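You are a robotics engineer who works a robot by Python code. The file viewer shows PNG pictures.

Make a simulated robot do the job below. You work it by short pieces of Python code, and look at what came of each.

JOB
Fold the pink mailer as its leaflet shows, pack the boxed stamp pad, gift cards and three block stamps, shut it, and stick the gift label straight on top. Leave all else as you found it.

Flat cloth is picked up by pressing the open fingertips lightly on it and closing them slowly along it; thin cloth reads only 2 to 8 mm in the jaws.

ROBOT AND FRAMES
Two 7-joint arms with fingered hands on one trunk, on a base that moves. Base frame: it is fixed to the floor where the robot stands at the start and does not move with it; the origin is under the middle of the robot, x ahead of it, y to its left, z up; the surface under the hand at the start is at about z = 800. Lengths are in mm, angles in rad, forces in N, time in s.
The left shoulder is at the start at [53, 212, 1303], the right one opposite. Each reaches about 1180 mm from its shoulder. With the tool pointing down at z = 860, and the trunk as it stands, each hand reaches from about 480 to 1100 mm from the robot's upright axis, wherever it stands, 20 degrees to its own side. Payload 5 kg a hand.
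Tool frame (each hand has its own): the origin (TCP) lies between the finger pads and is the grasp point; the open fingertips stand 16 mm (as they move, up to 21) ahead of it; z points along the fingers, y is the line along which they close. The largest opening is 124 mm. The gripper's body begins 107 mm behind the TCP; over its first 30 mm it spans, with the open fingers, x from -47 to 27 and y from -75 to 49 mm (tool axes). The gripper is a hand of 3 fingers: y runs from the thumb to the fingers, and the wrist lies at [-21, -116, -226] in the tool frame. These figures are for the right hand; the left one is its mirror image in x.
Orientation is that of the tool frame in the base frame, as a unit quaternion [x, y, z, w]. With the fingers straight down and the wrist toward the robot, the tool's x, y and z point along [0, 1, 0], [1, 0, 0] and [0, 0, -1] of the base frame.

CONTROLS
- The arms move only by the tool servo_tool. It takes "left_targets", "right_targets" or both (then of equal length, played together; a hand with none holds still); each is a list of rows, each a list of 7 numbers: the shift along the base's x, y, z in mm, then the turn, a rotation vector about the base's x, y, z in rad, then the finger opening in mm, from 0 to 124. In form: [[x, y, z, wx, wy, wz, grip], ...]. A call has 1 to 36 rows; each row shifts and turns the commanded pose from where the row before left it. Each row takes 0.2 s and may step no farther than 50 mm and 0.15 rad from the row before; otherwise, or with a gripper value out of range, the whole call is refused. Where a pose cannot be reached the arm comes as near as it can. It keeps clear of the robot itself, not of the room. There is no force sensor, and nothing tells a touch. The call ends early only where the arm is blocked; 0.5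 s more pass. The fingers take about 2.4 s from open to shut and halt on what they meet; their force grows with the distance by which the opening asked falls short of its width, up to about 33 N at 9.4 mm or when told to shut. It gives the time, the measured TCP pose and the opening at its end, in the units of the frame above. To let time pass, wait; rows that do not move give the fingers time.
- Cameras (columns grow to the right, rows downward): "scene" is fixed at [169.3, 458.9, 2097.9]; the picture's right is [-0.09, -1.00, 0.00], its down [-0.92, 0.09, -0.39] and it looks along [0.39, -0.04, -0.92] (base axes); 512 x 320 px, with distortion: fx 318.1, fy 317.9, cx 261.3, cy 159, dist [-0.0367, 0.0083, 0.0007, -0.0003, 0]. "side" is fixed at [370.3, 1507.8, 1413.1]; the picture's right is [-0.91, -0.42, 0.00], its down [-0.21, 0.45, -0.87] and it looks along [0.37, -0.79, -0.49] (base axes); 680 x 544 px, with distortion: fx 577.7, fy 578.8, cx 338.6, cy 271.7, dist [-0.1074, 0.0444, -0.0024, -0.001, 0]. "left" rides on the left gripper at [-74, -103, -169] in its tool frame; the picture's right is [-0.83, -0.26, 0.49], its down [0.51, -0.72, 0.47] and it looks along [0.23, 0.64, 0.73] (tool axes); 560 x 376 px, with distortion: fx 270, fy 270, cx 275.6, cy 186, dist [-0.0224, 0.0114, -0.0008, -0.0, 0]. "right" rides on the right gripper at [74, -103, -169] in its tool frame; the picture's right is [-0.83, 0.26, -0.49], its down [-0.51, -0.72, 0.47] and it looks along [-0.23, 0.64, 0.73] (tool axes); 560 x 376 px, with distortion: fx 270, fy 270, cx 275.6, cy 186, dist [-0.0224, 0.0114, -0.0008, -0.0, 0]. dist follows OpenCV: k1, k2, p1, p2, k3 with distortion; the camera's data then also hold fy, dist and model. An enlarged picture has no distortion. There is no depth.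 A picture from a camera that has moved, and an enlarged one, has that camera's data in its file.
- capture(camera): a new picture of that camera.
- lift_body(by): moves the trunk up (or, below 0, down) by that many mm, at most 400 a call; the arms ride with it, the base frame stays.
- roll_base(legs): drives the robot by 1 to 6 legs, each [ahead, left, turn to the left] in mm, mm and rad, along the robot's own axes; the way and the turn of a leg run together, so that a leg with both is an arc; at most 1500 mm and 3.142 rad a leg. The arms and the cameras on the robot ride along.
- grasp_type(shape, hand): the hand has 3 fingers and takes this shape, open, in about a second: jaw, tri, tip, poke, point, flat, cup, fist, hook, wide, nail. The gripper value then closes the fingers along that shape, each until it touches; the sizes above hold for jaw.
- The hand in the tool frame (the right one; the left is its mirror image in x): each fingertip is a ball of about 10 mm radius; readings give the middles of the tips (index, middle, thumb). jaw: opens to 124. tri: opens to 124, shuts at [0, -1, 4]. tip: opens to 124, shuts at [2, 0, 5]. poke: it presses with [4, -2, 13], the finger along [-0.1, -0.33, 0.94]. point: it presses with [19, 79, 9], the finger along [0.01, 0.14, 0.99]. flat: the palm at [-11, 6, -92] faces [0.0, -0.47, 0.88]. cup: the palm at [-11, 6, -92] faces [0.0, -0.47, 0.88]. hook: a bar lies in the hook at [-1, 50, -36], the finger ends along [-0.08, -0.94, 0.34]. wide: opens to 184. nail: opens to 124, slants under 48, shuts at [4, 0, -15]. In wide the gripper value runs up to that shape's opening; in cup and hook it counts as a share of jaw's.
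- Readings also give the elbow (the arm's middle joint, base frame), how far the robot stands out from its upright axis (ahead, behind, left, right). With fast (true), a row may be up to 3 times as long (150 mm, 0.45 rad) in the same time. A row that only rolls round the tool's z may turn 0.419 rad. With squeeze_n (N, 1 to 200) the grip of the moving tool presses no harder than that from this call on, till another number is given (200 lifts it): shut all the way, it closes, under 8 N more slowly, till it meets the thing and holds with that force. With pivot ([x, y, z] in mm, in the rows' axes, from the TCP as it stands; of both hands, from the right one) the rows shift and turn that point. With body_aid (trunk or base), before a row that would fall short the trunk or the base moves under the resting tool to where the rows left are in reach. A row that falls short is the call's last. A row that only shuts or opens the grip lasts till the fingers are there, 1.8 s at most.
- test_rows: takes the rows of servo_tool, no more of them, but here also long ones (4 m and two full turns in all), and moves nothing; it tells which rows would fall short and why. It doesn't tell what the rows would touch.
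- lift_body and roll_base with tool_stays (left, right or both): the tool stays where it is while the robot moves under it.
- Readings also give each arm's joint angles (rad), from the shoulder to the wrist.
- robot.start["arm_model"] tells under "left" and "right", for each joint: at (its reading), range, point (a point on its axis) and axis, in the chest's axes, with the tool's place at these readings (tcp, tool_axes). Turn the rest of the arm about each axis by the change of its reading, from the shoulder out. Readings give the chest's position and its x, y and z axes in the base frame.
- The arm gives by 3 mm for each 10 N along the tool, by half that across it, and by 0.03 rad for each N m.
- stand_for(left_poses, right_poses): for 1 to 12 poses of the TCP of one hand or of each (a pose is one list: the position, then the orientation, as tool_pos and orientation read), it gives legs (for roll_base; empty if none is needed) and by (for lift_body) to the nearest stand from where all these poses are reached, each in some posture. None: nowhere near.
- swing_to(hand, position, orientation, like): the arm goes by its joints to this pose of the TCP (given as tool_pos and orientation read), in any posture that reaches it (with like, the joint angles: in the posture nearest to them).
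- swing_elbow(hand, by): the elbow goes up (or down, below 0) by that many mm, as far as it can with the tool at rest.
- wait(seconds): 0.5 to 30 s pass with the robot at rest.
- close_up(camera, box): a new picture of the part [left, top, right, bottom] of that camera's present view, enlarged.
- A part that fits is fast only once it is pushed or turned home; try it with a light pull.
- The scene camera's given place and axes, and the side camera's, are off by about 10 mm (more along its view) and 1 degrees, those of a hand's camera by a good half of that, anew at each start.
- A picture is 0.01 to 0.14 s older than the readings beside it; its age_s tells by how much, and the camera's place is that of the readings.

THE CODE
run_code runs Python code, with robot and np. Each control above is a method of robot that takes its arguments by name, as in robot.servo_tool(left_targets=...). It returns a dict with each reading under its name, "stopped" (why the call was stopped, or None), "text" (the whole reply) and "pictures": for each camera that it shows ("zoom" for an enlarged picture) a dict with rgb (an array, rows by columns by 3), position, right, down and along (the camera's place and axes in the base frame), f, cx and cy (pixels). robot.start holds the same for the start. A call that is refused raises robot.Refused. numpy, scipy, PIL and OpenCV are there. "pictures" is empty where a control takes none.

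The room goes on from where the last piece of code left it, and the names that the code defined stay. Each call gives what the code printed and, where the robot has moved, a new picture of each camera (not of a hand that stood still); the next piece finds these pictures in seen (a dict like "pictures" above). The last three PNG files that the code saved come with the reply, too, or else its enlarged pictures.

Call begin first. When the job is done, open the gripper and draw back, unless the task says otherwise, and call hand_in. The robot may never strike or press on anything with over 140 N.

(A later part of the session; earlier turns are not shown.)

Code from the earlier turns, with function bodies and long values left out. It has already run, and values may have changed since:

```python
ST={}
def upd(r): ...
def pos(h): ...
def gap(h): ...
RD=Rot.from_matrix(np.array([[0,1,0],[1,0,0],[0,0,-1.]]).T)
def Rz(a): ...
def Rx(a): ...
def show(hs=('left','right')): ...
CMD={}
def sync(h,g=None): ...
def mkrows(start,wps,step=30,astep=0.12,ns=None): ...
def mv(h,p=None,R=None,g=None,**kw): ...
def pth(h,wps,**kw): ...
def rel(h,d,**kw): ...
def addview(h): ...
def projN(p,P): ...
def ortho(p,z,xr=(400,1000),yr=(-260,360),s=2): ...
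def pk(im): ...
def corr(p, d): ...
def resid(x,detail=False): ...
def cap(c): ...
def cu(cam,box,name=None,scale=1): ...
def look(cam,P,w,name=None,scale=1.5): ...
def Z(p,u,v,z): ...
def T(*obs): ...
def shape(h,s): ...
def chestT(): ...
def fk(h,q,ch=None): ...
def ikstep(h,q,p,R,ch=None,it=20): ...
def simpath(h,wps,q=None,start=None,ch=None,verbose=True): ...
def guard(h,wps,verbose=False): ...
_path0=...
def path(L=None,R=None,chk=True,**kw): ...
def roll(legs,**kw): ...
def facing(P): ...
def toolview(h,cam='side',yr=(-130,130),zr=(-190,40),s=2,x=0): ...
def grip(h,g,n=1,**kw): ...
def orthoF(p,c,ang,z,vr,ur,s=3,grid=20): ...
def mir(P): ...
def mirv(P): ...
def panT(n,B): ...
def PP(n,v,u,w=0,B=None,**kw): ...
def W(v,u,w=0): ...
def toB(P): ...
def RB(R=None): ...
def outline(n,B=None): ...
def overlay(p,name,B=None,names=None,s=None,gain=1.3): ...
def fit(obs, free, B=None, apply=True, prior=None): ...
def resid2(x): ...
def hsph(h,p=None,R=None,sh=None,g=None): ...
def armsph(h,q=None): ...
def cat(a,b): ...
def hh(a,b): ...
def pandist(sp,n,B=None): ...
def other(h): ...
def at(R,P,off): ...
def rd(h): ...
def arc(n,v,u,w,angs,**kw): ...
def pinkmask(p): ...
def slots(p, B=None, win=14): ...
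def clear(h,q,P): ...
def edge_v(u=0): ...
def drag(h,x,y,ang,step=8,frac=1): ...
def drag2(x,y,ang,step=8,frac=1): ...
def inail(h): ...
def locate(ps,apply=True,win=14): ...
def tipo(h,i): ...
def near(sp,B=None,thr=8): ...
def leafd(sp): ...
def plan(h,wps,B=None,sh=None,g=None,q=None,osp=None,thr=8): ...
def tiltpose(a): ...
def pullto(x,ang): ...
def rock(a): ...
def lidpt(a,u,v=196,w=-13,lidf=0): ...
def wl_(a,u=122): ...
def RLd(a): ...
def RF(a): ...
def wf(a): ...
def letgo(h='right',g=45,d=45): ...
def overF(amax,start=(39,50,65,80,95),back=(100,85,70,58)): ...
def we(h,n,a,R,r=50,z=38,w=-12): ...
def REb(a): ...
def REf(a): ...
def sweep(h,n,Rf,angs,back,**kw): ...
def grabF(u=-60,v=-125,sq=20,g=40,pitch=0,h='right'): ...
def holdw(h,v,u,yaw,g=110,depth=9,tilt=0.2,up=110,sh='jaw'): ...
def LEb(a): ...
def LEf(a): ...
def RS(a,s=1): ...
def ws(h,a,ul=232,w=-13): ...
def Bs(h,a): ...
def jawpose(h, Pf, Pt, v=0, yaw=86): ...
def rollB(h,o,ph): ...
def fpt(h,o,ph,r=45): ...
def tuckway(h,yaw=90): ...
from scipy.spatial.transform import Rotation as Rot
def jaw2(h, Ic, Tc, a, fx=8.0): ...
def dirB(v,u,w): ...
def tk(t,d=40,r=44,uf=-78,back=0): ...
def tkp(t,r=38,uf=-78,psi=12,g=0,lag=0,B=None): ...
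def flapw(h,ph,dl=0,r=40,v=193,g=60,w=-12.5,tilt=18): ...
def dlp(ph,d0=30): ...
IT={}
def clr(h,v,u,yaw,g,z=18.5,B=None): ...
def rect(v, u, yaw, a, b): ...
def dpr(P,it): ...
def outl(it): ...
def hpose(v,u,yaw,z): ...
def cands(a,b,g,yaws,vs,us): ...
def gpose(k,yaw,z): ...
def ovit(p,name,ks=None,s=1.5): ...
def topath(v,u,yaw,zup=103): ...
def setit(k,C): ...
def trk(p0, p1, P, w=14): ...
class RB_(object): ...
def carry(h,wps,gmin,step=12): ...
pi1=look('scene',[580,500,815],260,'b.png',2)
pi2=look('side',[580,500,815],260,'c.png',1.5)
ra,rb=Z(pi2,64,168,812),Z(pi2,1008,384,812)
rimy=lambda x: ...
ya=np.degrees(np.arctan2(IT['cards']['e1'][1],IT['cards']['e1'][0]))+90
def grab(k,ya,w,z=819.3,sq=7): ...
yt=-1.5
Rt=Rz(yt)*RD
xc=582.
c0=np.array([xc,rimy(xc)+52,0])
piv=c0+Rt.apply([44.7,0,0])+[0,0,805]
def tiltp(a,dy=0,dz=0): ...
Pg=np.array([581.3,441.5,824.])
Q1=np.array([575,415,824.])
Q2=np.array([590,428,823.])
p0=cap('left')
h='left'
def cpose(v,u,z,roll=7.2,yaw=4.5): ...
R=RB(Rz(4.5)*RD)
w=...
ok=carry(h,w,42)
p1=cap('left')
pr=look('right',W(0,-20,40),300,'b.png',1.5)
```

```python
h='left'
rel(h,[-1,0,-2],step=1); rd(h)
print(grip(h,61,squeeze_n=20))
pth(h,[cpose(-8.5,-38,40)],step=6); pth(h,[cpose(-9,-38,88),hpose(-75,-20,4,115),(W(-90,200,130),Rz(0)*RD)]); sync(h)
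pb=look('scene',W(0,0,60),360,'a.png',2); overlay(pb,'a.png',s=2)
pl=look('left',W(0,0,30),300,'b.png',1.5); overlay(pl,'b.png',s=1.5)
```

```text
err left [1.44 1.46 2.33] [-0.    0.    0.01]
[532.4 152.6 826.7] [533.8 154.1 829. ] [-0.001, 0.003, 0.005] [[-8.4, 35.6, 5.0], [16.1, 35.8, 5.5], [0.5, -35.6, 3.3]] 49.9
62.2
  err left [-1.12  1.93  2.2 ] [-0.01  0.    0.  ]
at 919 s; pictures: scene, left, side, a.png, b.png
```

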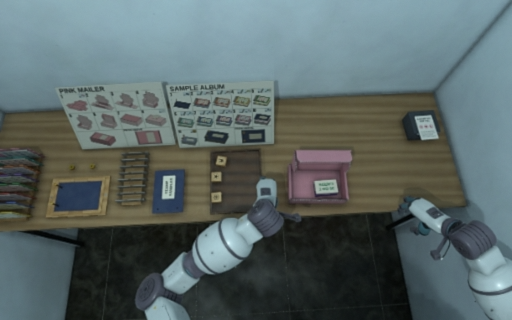

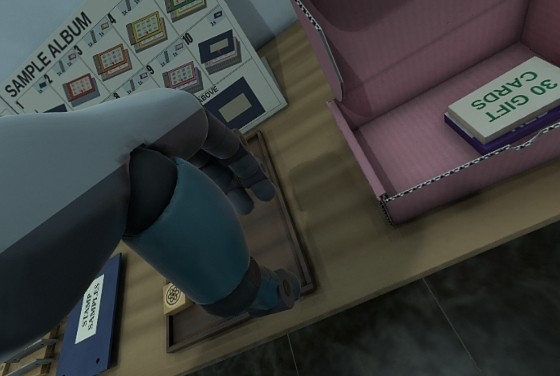

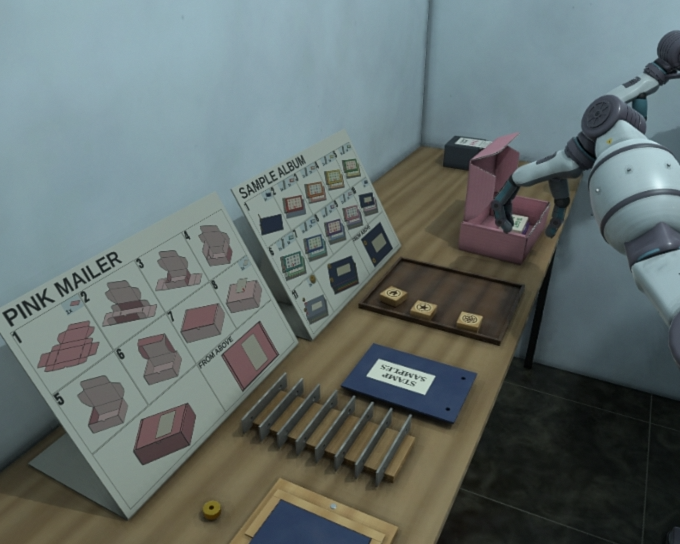

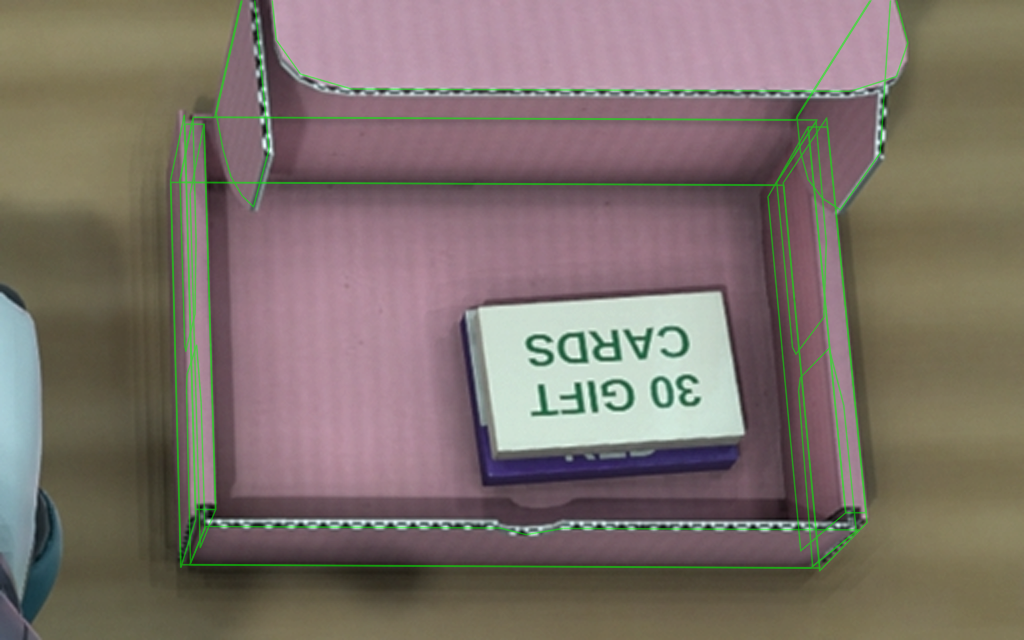

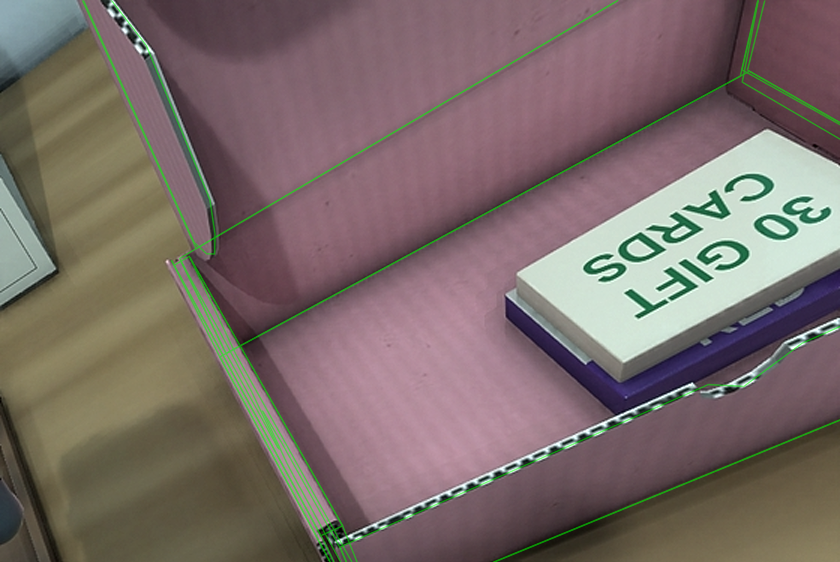

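```python
h='left'
def grabS(k,ya,dx=0,dy=0,z=820.8,sq=10):
    P,R=gpose(k,ya,870); P=P+R.apply([dx,dy,0])
    plan(h,[(P,R,50),(P*[1,1,0]+[0,0,z],R,50)])
    pth(h,[(P+[-30,0,25],R,50),(P,R,50),(P-[0,0,25],R,50)]); sync(h,50); mv(h,P-[0,0,28],R,50); rd(h)
    pl=look('left',IT[k]['c'],150,'a.png',1.5); ovit(pl,'a.png',[k])
    return P,R
P,R=grabS('house',-14,0,-2)
ps=look('side',IT['house']['c']+[0,0,10],170,'b.png',1.5); ovit(ps,'b.png',['house','star'])
```

```text
0 [686. 580. 870.] q [ 1.5  0.7 -1.1  0.3]   leaf (52, 'mid1')  {}
1 [686. 580. 821.] q [ 1.5  0.7 -1.1  0.3]   leaf (28, 'mid1')  {'table': (6.6, 'mid2')}
  err left [ 1.9  -1.07 -2.5 ] [ 0.01 -0.    0.01]
[686.3 580.5 842. ] [686.4 578.6 842.4] [0.001, 0.006, -0.002] [[-8.2, 35.2, 4.9], [14.9, 34.0, 4.2], [0.8, -36.1, 3.9]] 50.5
at 923 s; pictures: scene, left, side, a.png, b.png
```

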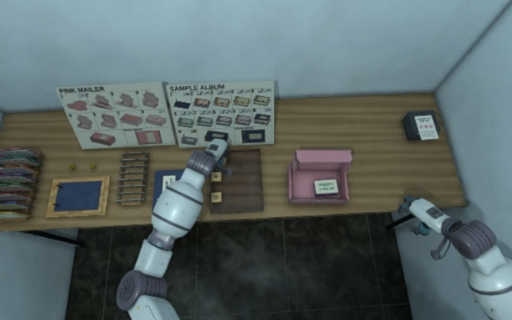

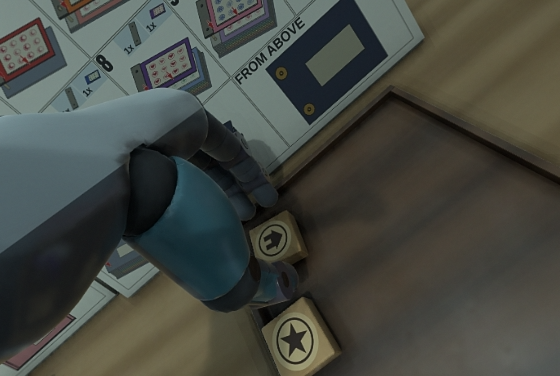

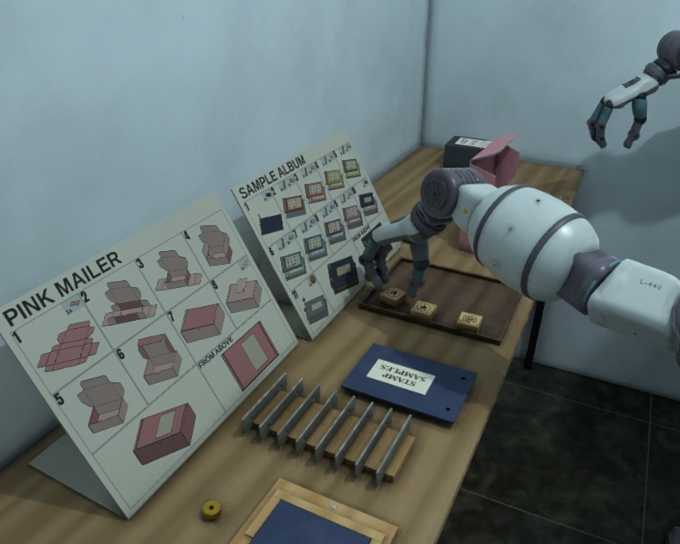

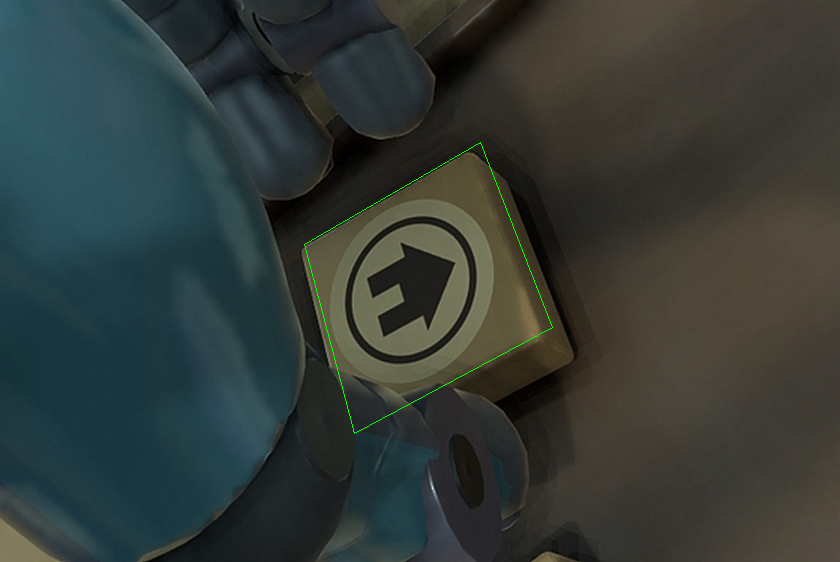

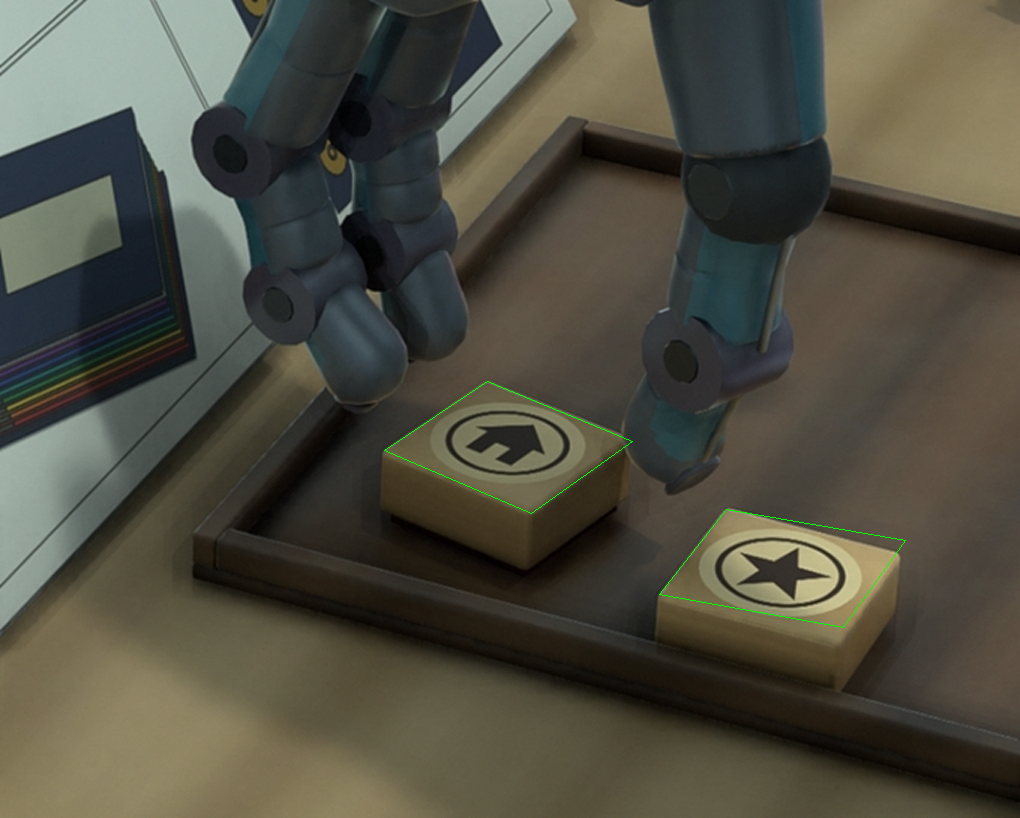

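```python
h='left'
def closeS(P,R,z=820.8,sq=10):
    sync(h,50); Pg=P*[1,1,0]+[0,0,z]
    mv(h,Pg+[0,0,5],R,49,step=5); mv(h,Pg,R,48,step=2); rd(h)
    print(grip(h,42,squeeze_n=20),grip(h,0,2,squeeze_n=sq),grip(h,0,1,squeeze_n=sq)); rd(h)
    dz=pos(h)[2]-804
    rel(h,[0,0,8],step=3); print(gap(h)); return dz
def putS(v,u,zb,dz,yaw=4):
    R=RB(Rz(yaw)*RD)
    w=[(np.array([CMD[h][0][0]-15,520,836.]),CMD[h][1]),(np.array([545,480,842.]),R),(W(-55,215,42),R),(W(-58,200,98),R),(W(-58,min(u,60),98),R),hpose(v,u,yaw,94)]
    plan(h,w[3:]+[hpose(v,u,yaw,zb+dz)],g=48,thr=10)
    if not carry(h,w,28,step=14): return False
    sync(h,0); 
    if not carry(h,[hpose(v,u,yaw,zb+dz+10)],28,step=12): return False
    sync(h,0); carry(h,[hpose(v,u,yaw,zb+dz+0.3)],28,step=3); rd(h)
    print(grip(h,48,squeeze_n=20))
    pth(h,[hpose(v,u,yaw,zb+dz+22)],step=6); pth(h,[hpose(v,u,yaw,96),hpose(-70,min(u,50),yaw,115),(W(-90,200,130),Rz(0)*RD)]); sync(h)
    return True
dz=closeS(P+[0,1.5,0],R)
print(putS(-8,48,0,dz,yaw=0))
pb=look('scene',W(0,0,60),360,'a.png',2); overlay(pb,'a.png',s=2)
pl=look('left',W(0,0,30),300,'b.png',1.5); overlay(pl,'b.png',s=1.5)
```

```text
err left [ 0.9   2.43 -0.6 ] [-0. -0. -0.]
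[686.3 582.  820.8] [687.  583.6 822. ] [-0.003, -0.002, -0.002] [[-8.4, 33.8, 4.5], [14.9, 34.0, 4.2], [-0.4, -35.0, 3.1]] 49.0
42.3 37.8 37.9
[686.3 582.  820.8] [687.  583.7 822. ] [-0.003, -0.002, -0.002] [[-8.2, 27.8, 4.3], [16.1, 28.4, 4.7], [0.0, -27.5, 3.1]] 37.9
  err left [-1.9   1.73  0.1 ] [-0. -0. -0.]
37.9
0 [505. 397. 900.] q [ 2.1  0.4 -1.6  0.9]     {}
1 [491. 246. 900.] q [ 1.9  0.2 -1.7  1. ]     {}
2 [540. 238. 896.] q [ 1.8  0.2 -1.6  0.9]     {'lid': (8.4, 'mid0')}
3 [540. 238. 820.] q [ 1.7  0.2 -1.5  0.9]     {'base': (3.9, 'index2'), 'B': (7.7, 'mid0'), 'lid': (9.3, 'mid0'), 'table': (5.9, 'index2')}
  err left [ 1.9  1.9 -0.7] [-0. -0. -0.]
  err left [-0.39  2.23 -1.1 ] [-0.01 -0.   -0.  ]
  err left [-1.28  2.52 -0.7 ] [-0. -0. -0.]
[540.4 238.1 820.3] [541.2 236.5 821. ] [-0.004, -0.001, -0.004] [[-7.5, 26.9, 4.7], [15.0, 26.4, 4.1], [0.2, -29.0, 4.4]] 36.1
47.6
  err left [-0.22 -2.77  1.2 ] [-0.  0. -0.]
True
at 947 s; pictures: scene, left, side, a.png, b.png
```

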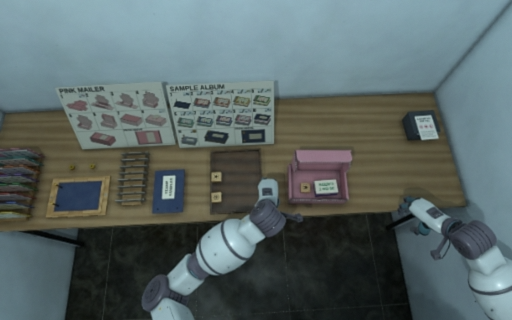

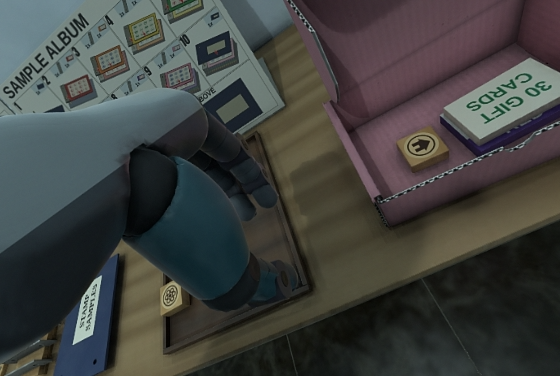

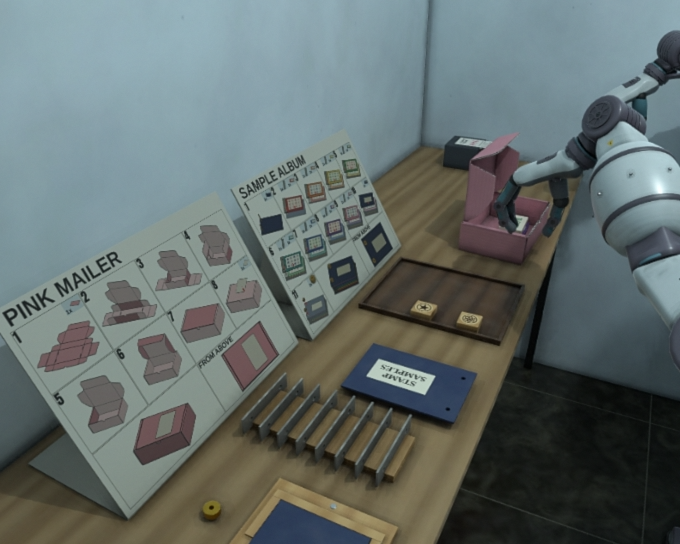

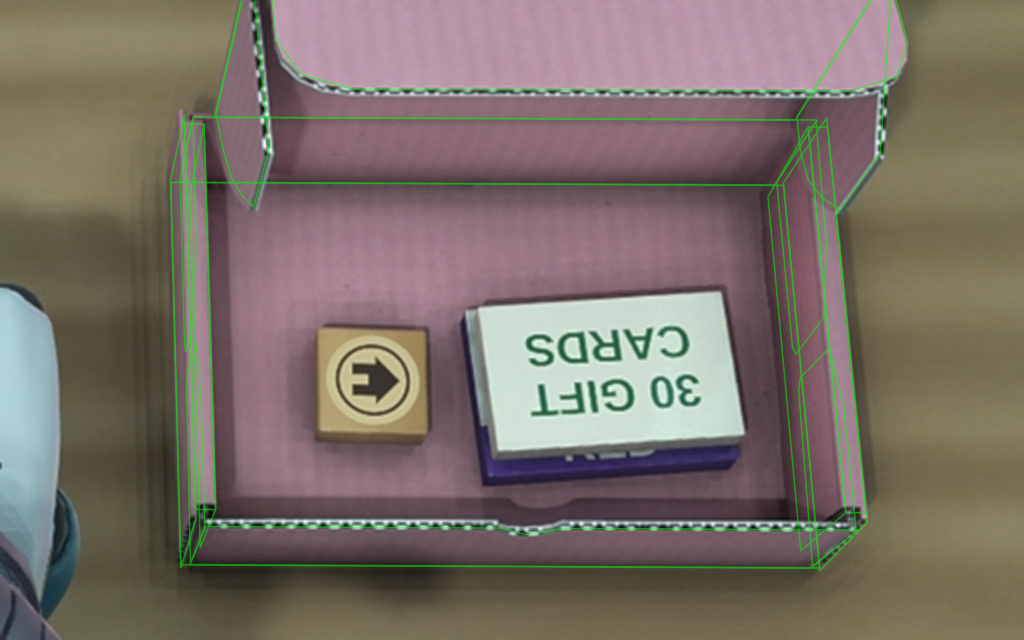

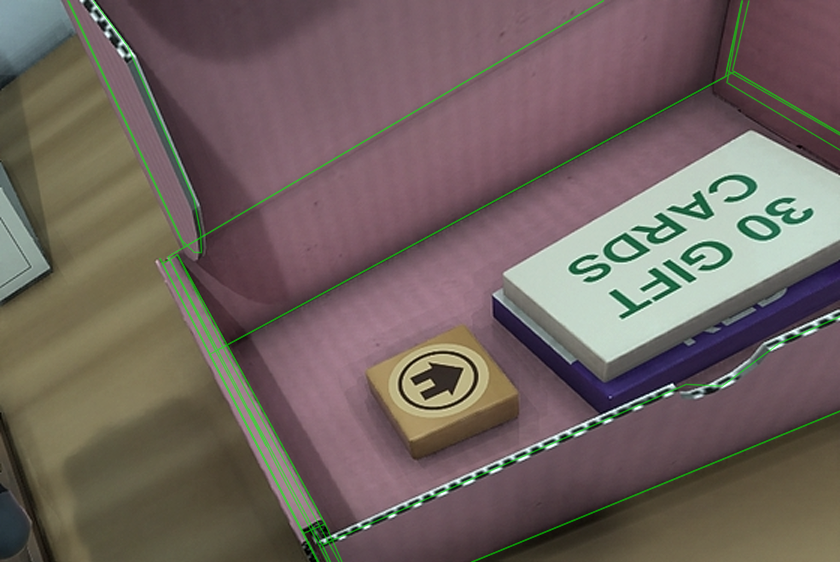

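```python
Cc=np.array([toB(Z(pb,*a,826.7)) for a in ((478,307),(722,292),(745,434),(496,452))]); print(Cc,Cc.mean(0))
IT['star']['c']=np.array([618.5,609.3,821.]); IT['star']['e1'][2]=0; IT['star']['e2'][2]=0
IT['flower']['c'][2]=821
P,R=grabS('star',-1,-2,0)
ps=look('side',IT['star']['c']+[0,0,10],170,'b.png',1.5); ovit(ps,'b.png',['star','flower'])
```

```text
[[ 16.58   6.48  24.7 ]
 [ 22.82 -83.36  24.7 ]
 [-31.14 -87.24  24.7 ]
 [-38.33   3.1   24.7 ]] [ -7.52 -40.25  24.7 ]
0 [618. 604. 870.] q [ 1.8  0.6 -1.3  0.6]     {}
1 [618. 604. 821.] q [ 1.7  0.5 -1.2  0.6]     {'table': (6.6, 'mid2')}
  err left [-1.5  2.5 -0.8] [ 0. -0.  0.]
[618.4 603.8 842. ] [619.8 603.  841.9] [0.001, -0.004, 0.003] [[-7.8, 33.4, 5.1], [15.6, 33.9, 4.2], [-0.2, -34.8, 4.0]] 49.1
at 950 s; pictures: scene, left, side, a.png, b.png
```

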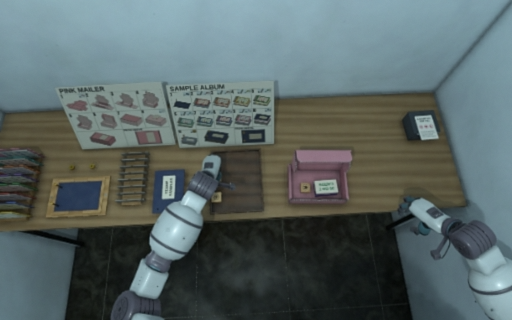

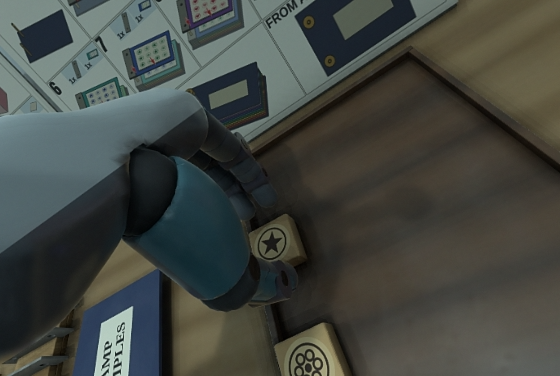

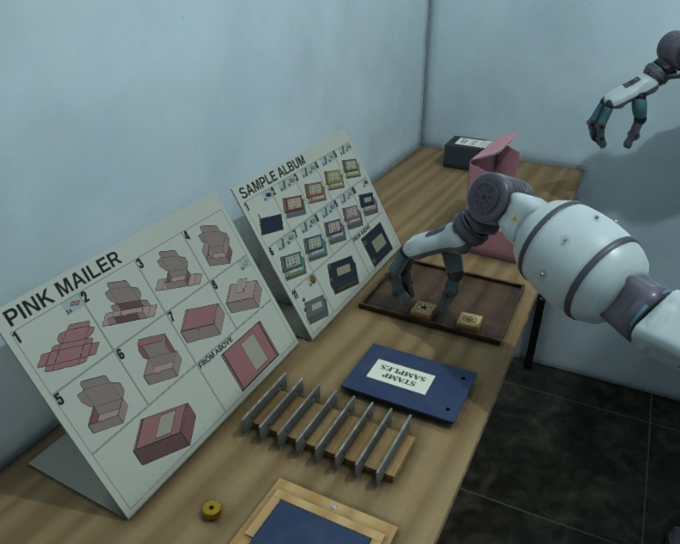

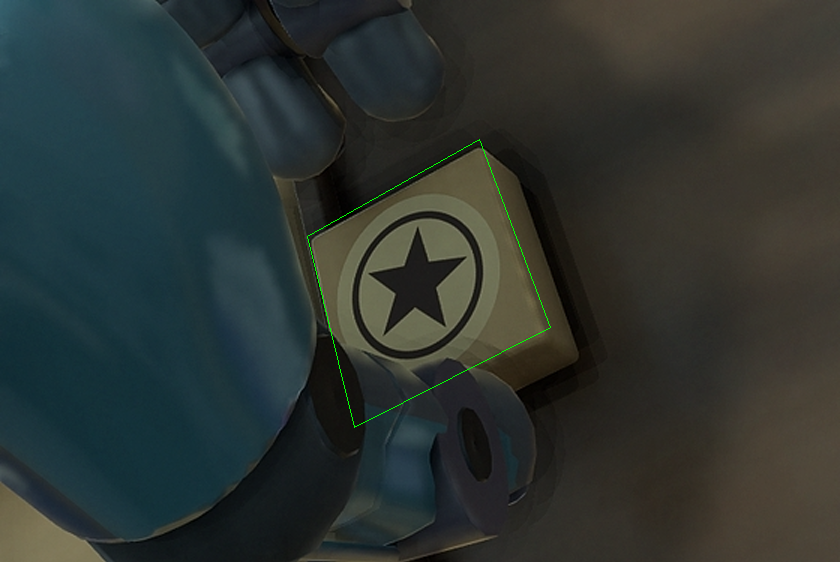

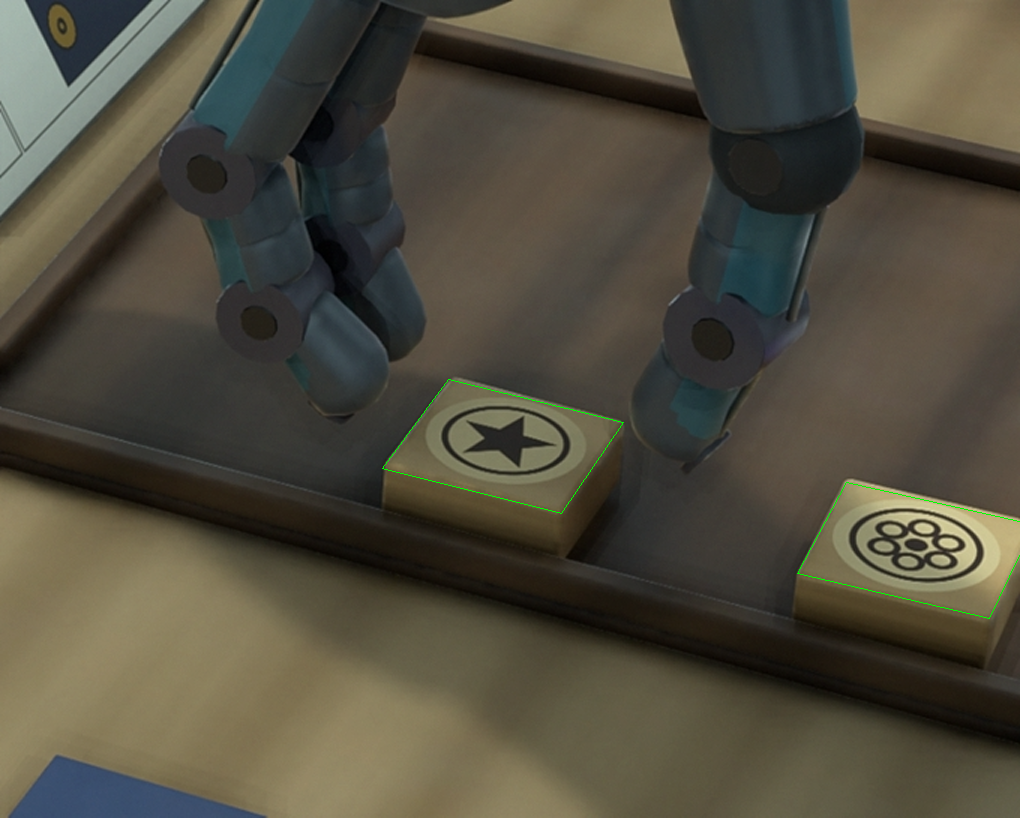

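```python
h='left'
dz=closeS(P+[-1,0,0],R,z=820.3)
ok=putS(-8.5,-18.5,24.7,dz,yaw=4); print(ok)
pb=look('scene',W(0,0,60),360,'c.png',2); overlay(pb,'c.png',s=2)
if ok:
    P,R=grabS('flower',0,-3,-1)
    ps=look('side',IT['flower']['c']+[0,0,10],170,'b.png',1.5); ovit(ps,'b.png',['flower'])
```

```text
[617.4 603.8 820.3] [618.1 604.8 819.6] [0.0, 0.003, -0.005] [[-7.5, 32.6, 5.6], [15.8, 32.4, 3.3], [-0.2, -34.8, 4.0]] 48.0
39.6 36.6 35.9
[617.4 603.8 820.3] [618.4 604.8 819.9] [0.003, 0.003, -0.005] [[-8.0, 28.1, 5.4], [16.1, 28.6, 5.2], [-0.4, -27.7, 3.2]] 35.9
35.4
0 [505. 397. 900.] q [ 2.   0.3 -1.6  0.9]     {}
1 [485. 180. 900.] q [ 1.8  0.1 -1.8  1. ]     {}
2 [534. 172. 896.] q [ 1.7  0.1 -1.7  1. ]     {}
3 [534. 172. 843.] q [ 1.7  0.1 -1.6  1. ]     {'lid': (9.6, 'mid0')}
  err left [ 1.1 -2.9 -0.9] [ 0.    0.01 -0.  ]
  err left [ 0.9  -2.39 -0.7 ] [ 0.    0.01 -0.  ]
  err left [0.1  0.91 3.4 ] [-0. -0. -0.]
[534.1 171.9 842.9] [534.2 172.8 846.3] [-0.0, -0.003, -0.002] [[-9.0, 27.9, 5.2], [16.1, 28.6, 5.2], [-0.3, -28.7, 2.1]] 36.7
48.1
True
0 [528. 604. 870.] q [ 2.   0.5 -1.3  0.8]     {}
1 [528. 604. 821.] q [ 1.9  0.5 -1.2  0.8]     {'table': (6.6, 'mid2')}
[528.  604.2 842. ] [529.8 603.4 842.9] [0.001, -0.001, 0.0] [[-8.5, 33.7, 4.5], [14.8, 35.4, 5.4], [0.1, -36.0, 3.1]] 49.6
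at 979 s; pictures: scene, left, side, c.png, a.png, b.png
```

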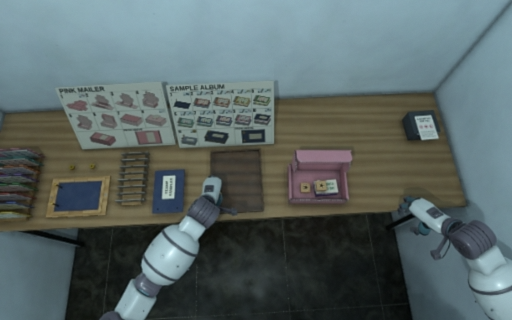

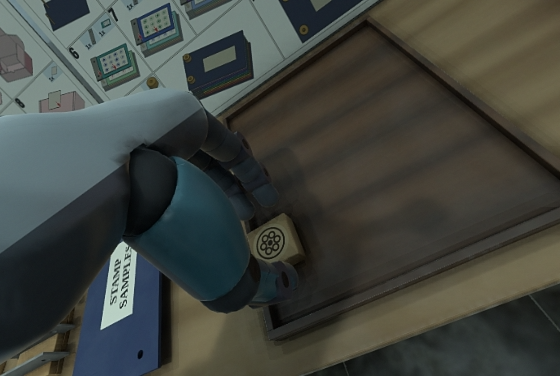

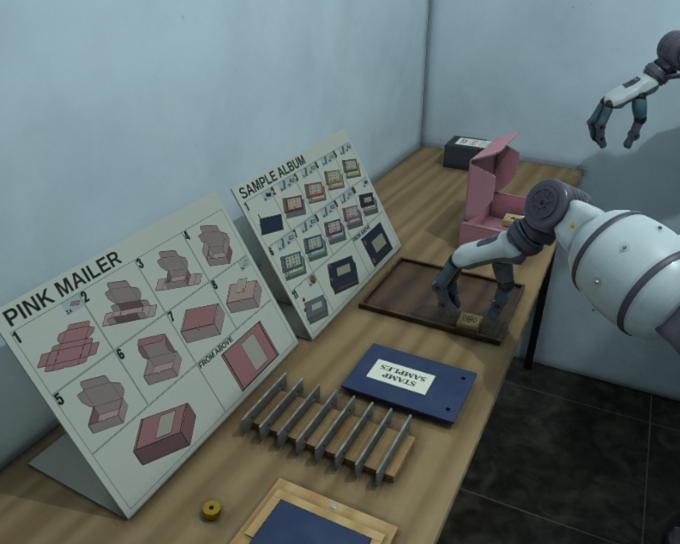

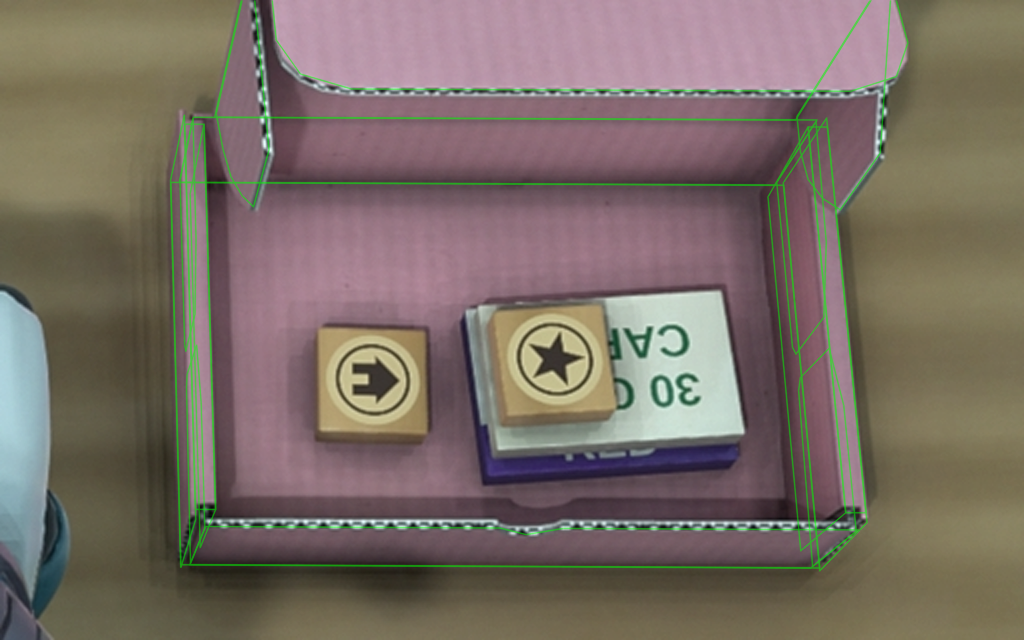

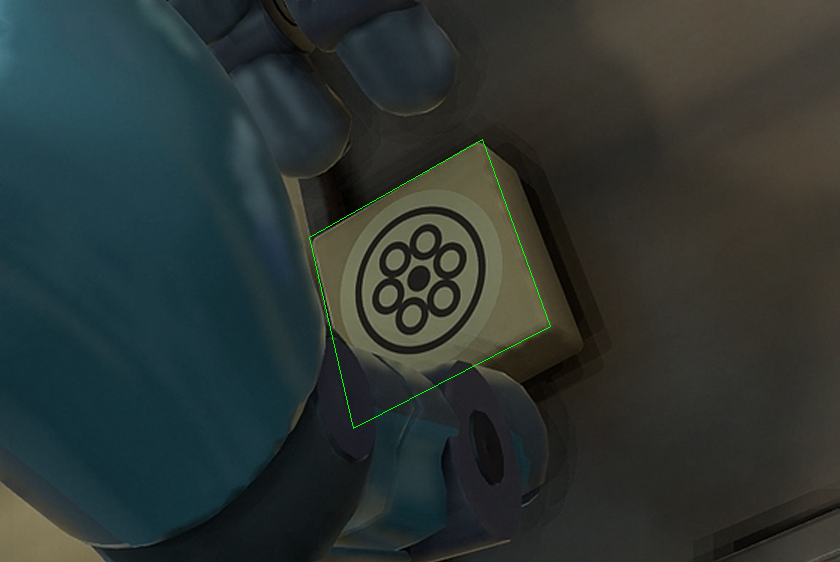

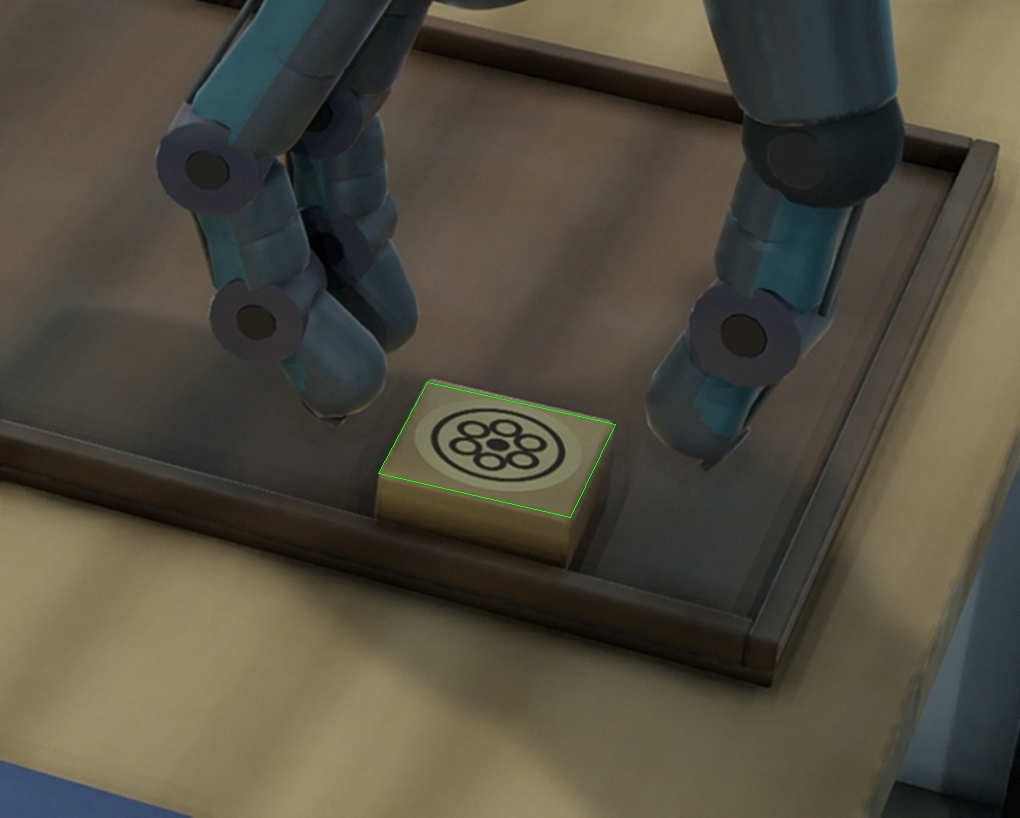

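```python
h='left'
print([toB(Z(pb,*a,845)) for a in ((603,305),(615,408))])
dz=closeS(P,R,z=820.3)
ok=putS(-6,-64,27,dz,yaw=4); print(ok)
pb=look('scene',W(0,0,60),360,'c.png',2); overlay(pb,'c.png',s=2)
pl=look('left',W(0,0,30),300,'b.png',1.5); overlay(pl,'b.png',s=1.5)
```

```text
[array([ 11.56, -35.58,  43.  ]), array([-27.07, -37.17,  43.  ])]
[528.  604.2 820.3] [528.3 604.7 820.7] [0.001, -0.001, 0.0] [[-8.3, 33.2, 4.2], [14.6, 34.0, 5.2], [0.2, -35.7, 3.7]] 48.7
42.1 35.1 35.1
[528.  604.2 820.3] [528.3 604.7 820.8] [0.001, -0.001, 0.0] [[-9.3, 25.7, 5.1], [15.5, 26.6, 5.4], [0.1, -28.5, 4.0]] 35.1
34.7
0 [505. 397. 900.] q [ 2.1  0.3 -1.6  0.9]     {}
1 [481. 135. 900.] q [ 1.8  0.1 -1.8  1.1]     {}
2 [532. 126. 896.] q [ 1.6  0.1 -1.7  1. ]     {'lid': (7.5, 'mid0'), 'fR': (9.1, 'palm')}
3 [532. 126. 846.] q [ 1.6  0.1 -1.6  1. ]     {'lid': (7.1, 'mid0'), 'fR': (6.3, 'palm')}
  err left [-0.75  2.94 -0.4 ] [ 0. -0.  0.]
[532.5 126.3 846.1] [533.8 124.9 847.2] [-0.006, 0.003, -0.004] [[-9.3, 25.7, 5.1], [16.9, 26.9, 5.6], [-0.4, -28.9, 3.3]] 36.3
47.1
  err left [-2.02 -1.17 -1.2 ] [-0.01  0.   -0.  ]
True
at 1005 s; pictures: scene, left, side, c.png, b.png
```

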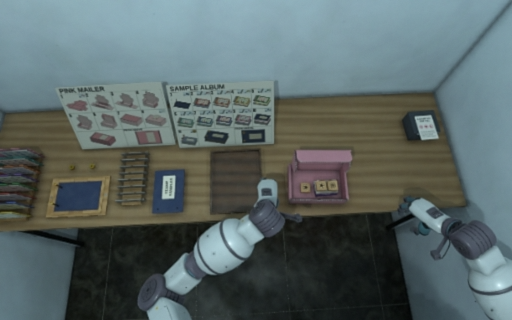

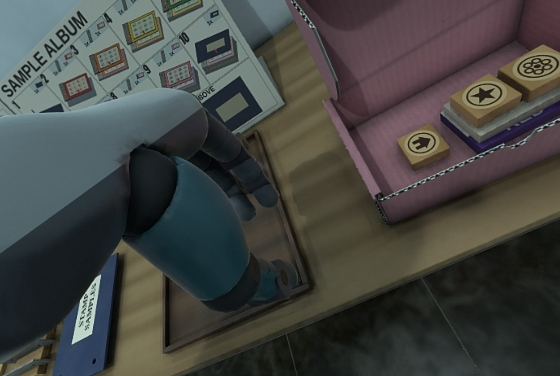

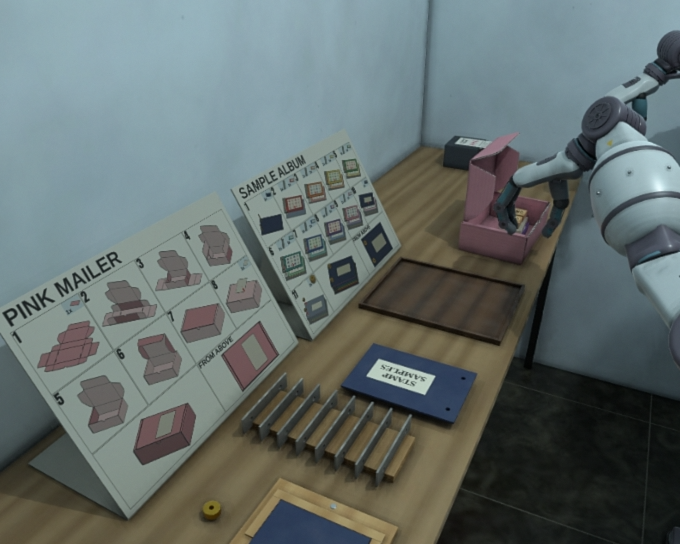

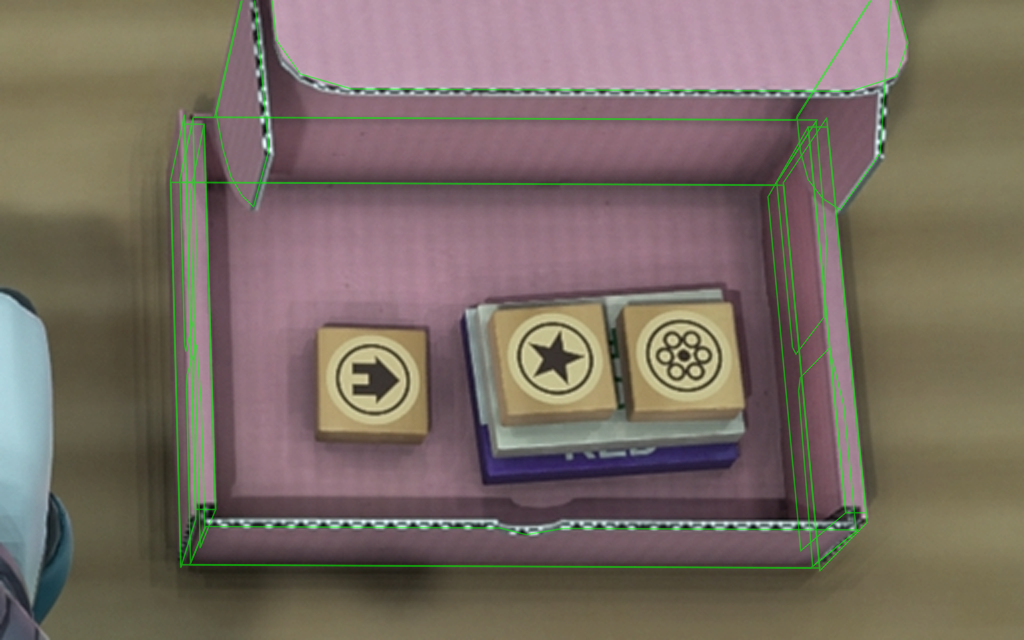

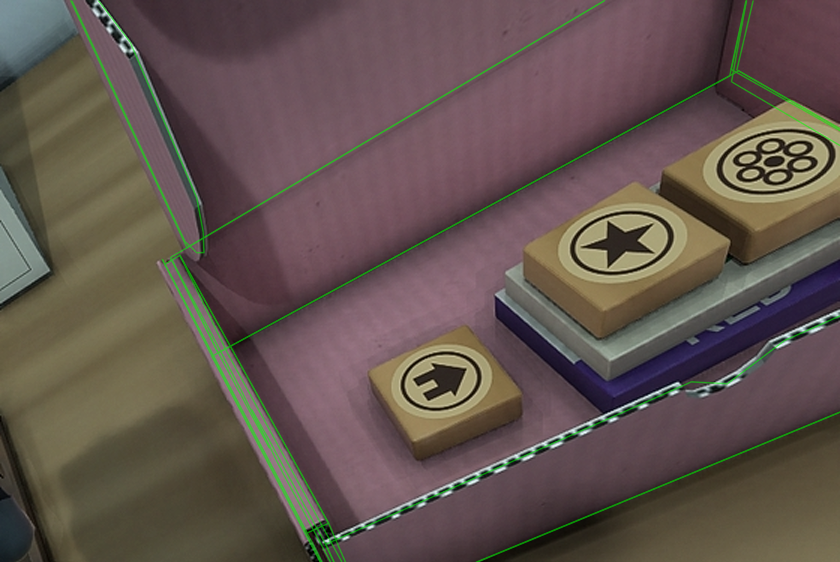

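```python
h='left'
def clampR(p=38):
    t=np.radians(p); ez=dirB(0,-np.cos(t),-np.sin(t)); ey=dirB(1,0,0)
    return Rot.from_matrix(np.stack([np.cross(ey,ez),ey,ez],1))
Rc=clampR()
plan(h,[(W(0,230,150),Rc,50),(W(0,150,80),Rc,50),(W(0,88,24),Rc,50)],thr=-50)
mv(h,W(0,235,160),Rc); sync(h)
shape(h,'wide'); print(ST['left_fingertips'],gap(h))
for g in (172,153):
    upd(robot.servo_tool(left_targets=[[0,0,0,0,0,0,g]],squeeze_n=12)); CMD[h][2]=g; print(g,gap(h),ST['left_fingertips'])
pb=look('scene',W(0,230,170),400,'a.png',2)
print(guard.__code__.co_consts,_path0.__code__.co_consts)
```

```text
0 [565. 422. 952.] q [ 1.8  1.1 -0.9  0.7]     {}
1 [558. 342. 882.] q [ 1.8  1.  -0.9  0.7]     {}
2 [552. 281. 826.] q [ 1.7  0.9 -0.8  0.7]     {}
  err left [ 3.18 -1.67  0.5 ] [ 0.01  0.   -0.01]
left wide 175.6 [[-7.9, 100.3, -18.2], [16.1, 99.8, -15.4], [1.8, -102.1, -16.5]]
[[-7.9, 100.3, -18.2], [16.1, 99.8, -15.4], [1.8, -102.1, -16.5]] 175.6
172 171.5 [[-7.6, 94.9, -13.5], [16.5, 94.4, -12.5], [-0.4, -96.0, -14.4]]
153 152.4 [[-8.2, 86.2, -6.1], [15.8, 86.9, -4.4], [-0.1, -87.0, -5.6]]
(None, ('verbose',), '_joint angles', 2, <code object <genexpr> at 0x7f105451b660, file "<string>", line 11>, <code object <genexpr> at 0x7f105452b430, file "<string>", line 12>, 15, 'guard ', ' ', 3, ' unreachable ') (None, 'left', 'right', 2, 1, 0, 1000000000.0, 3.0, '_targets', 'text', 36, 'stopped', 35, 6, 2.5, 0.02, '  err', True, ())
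at 1011 s; pictures: scene, left, side, a.png
```

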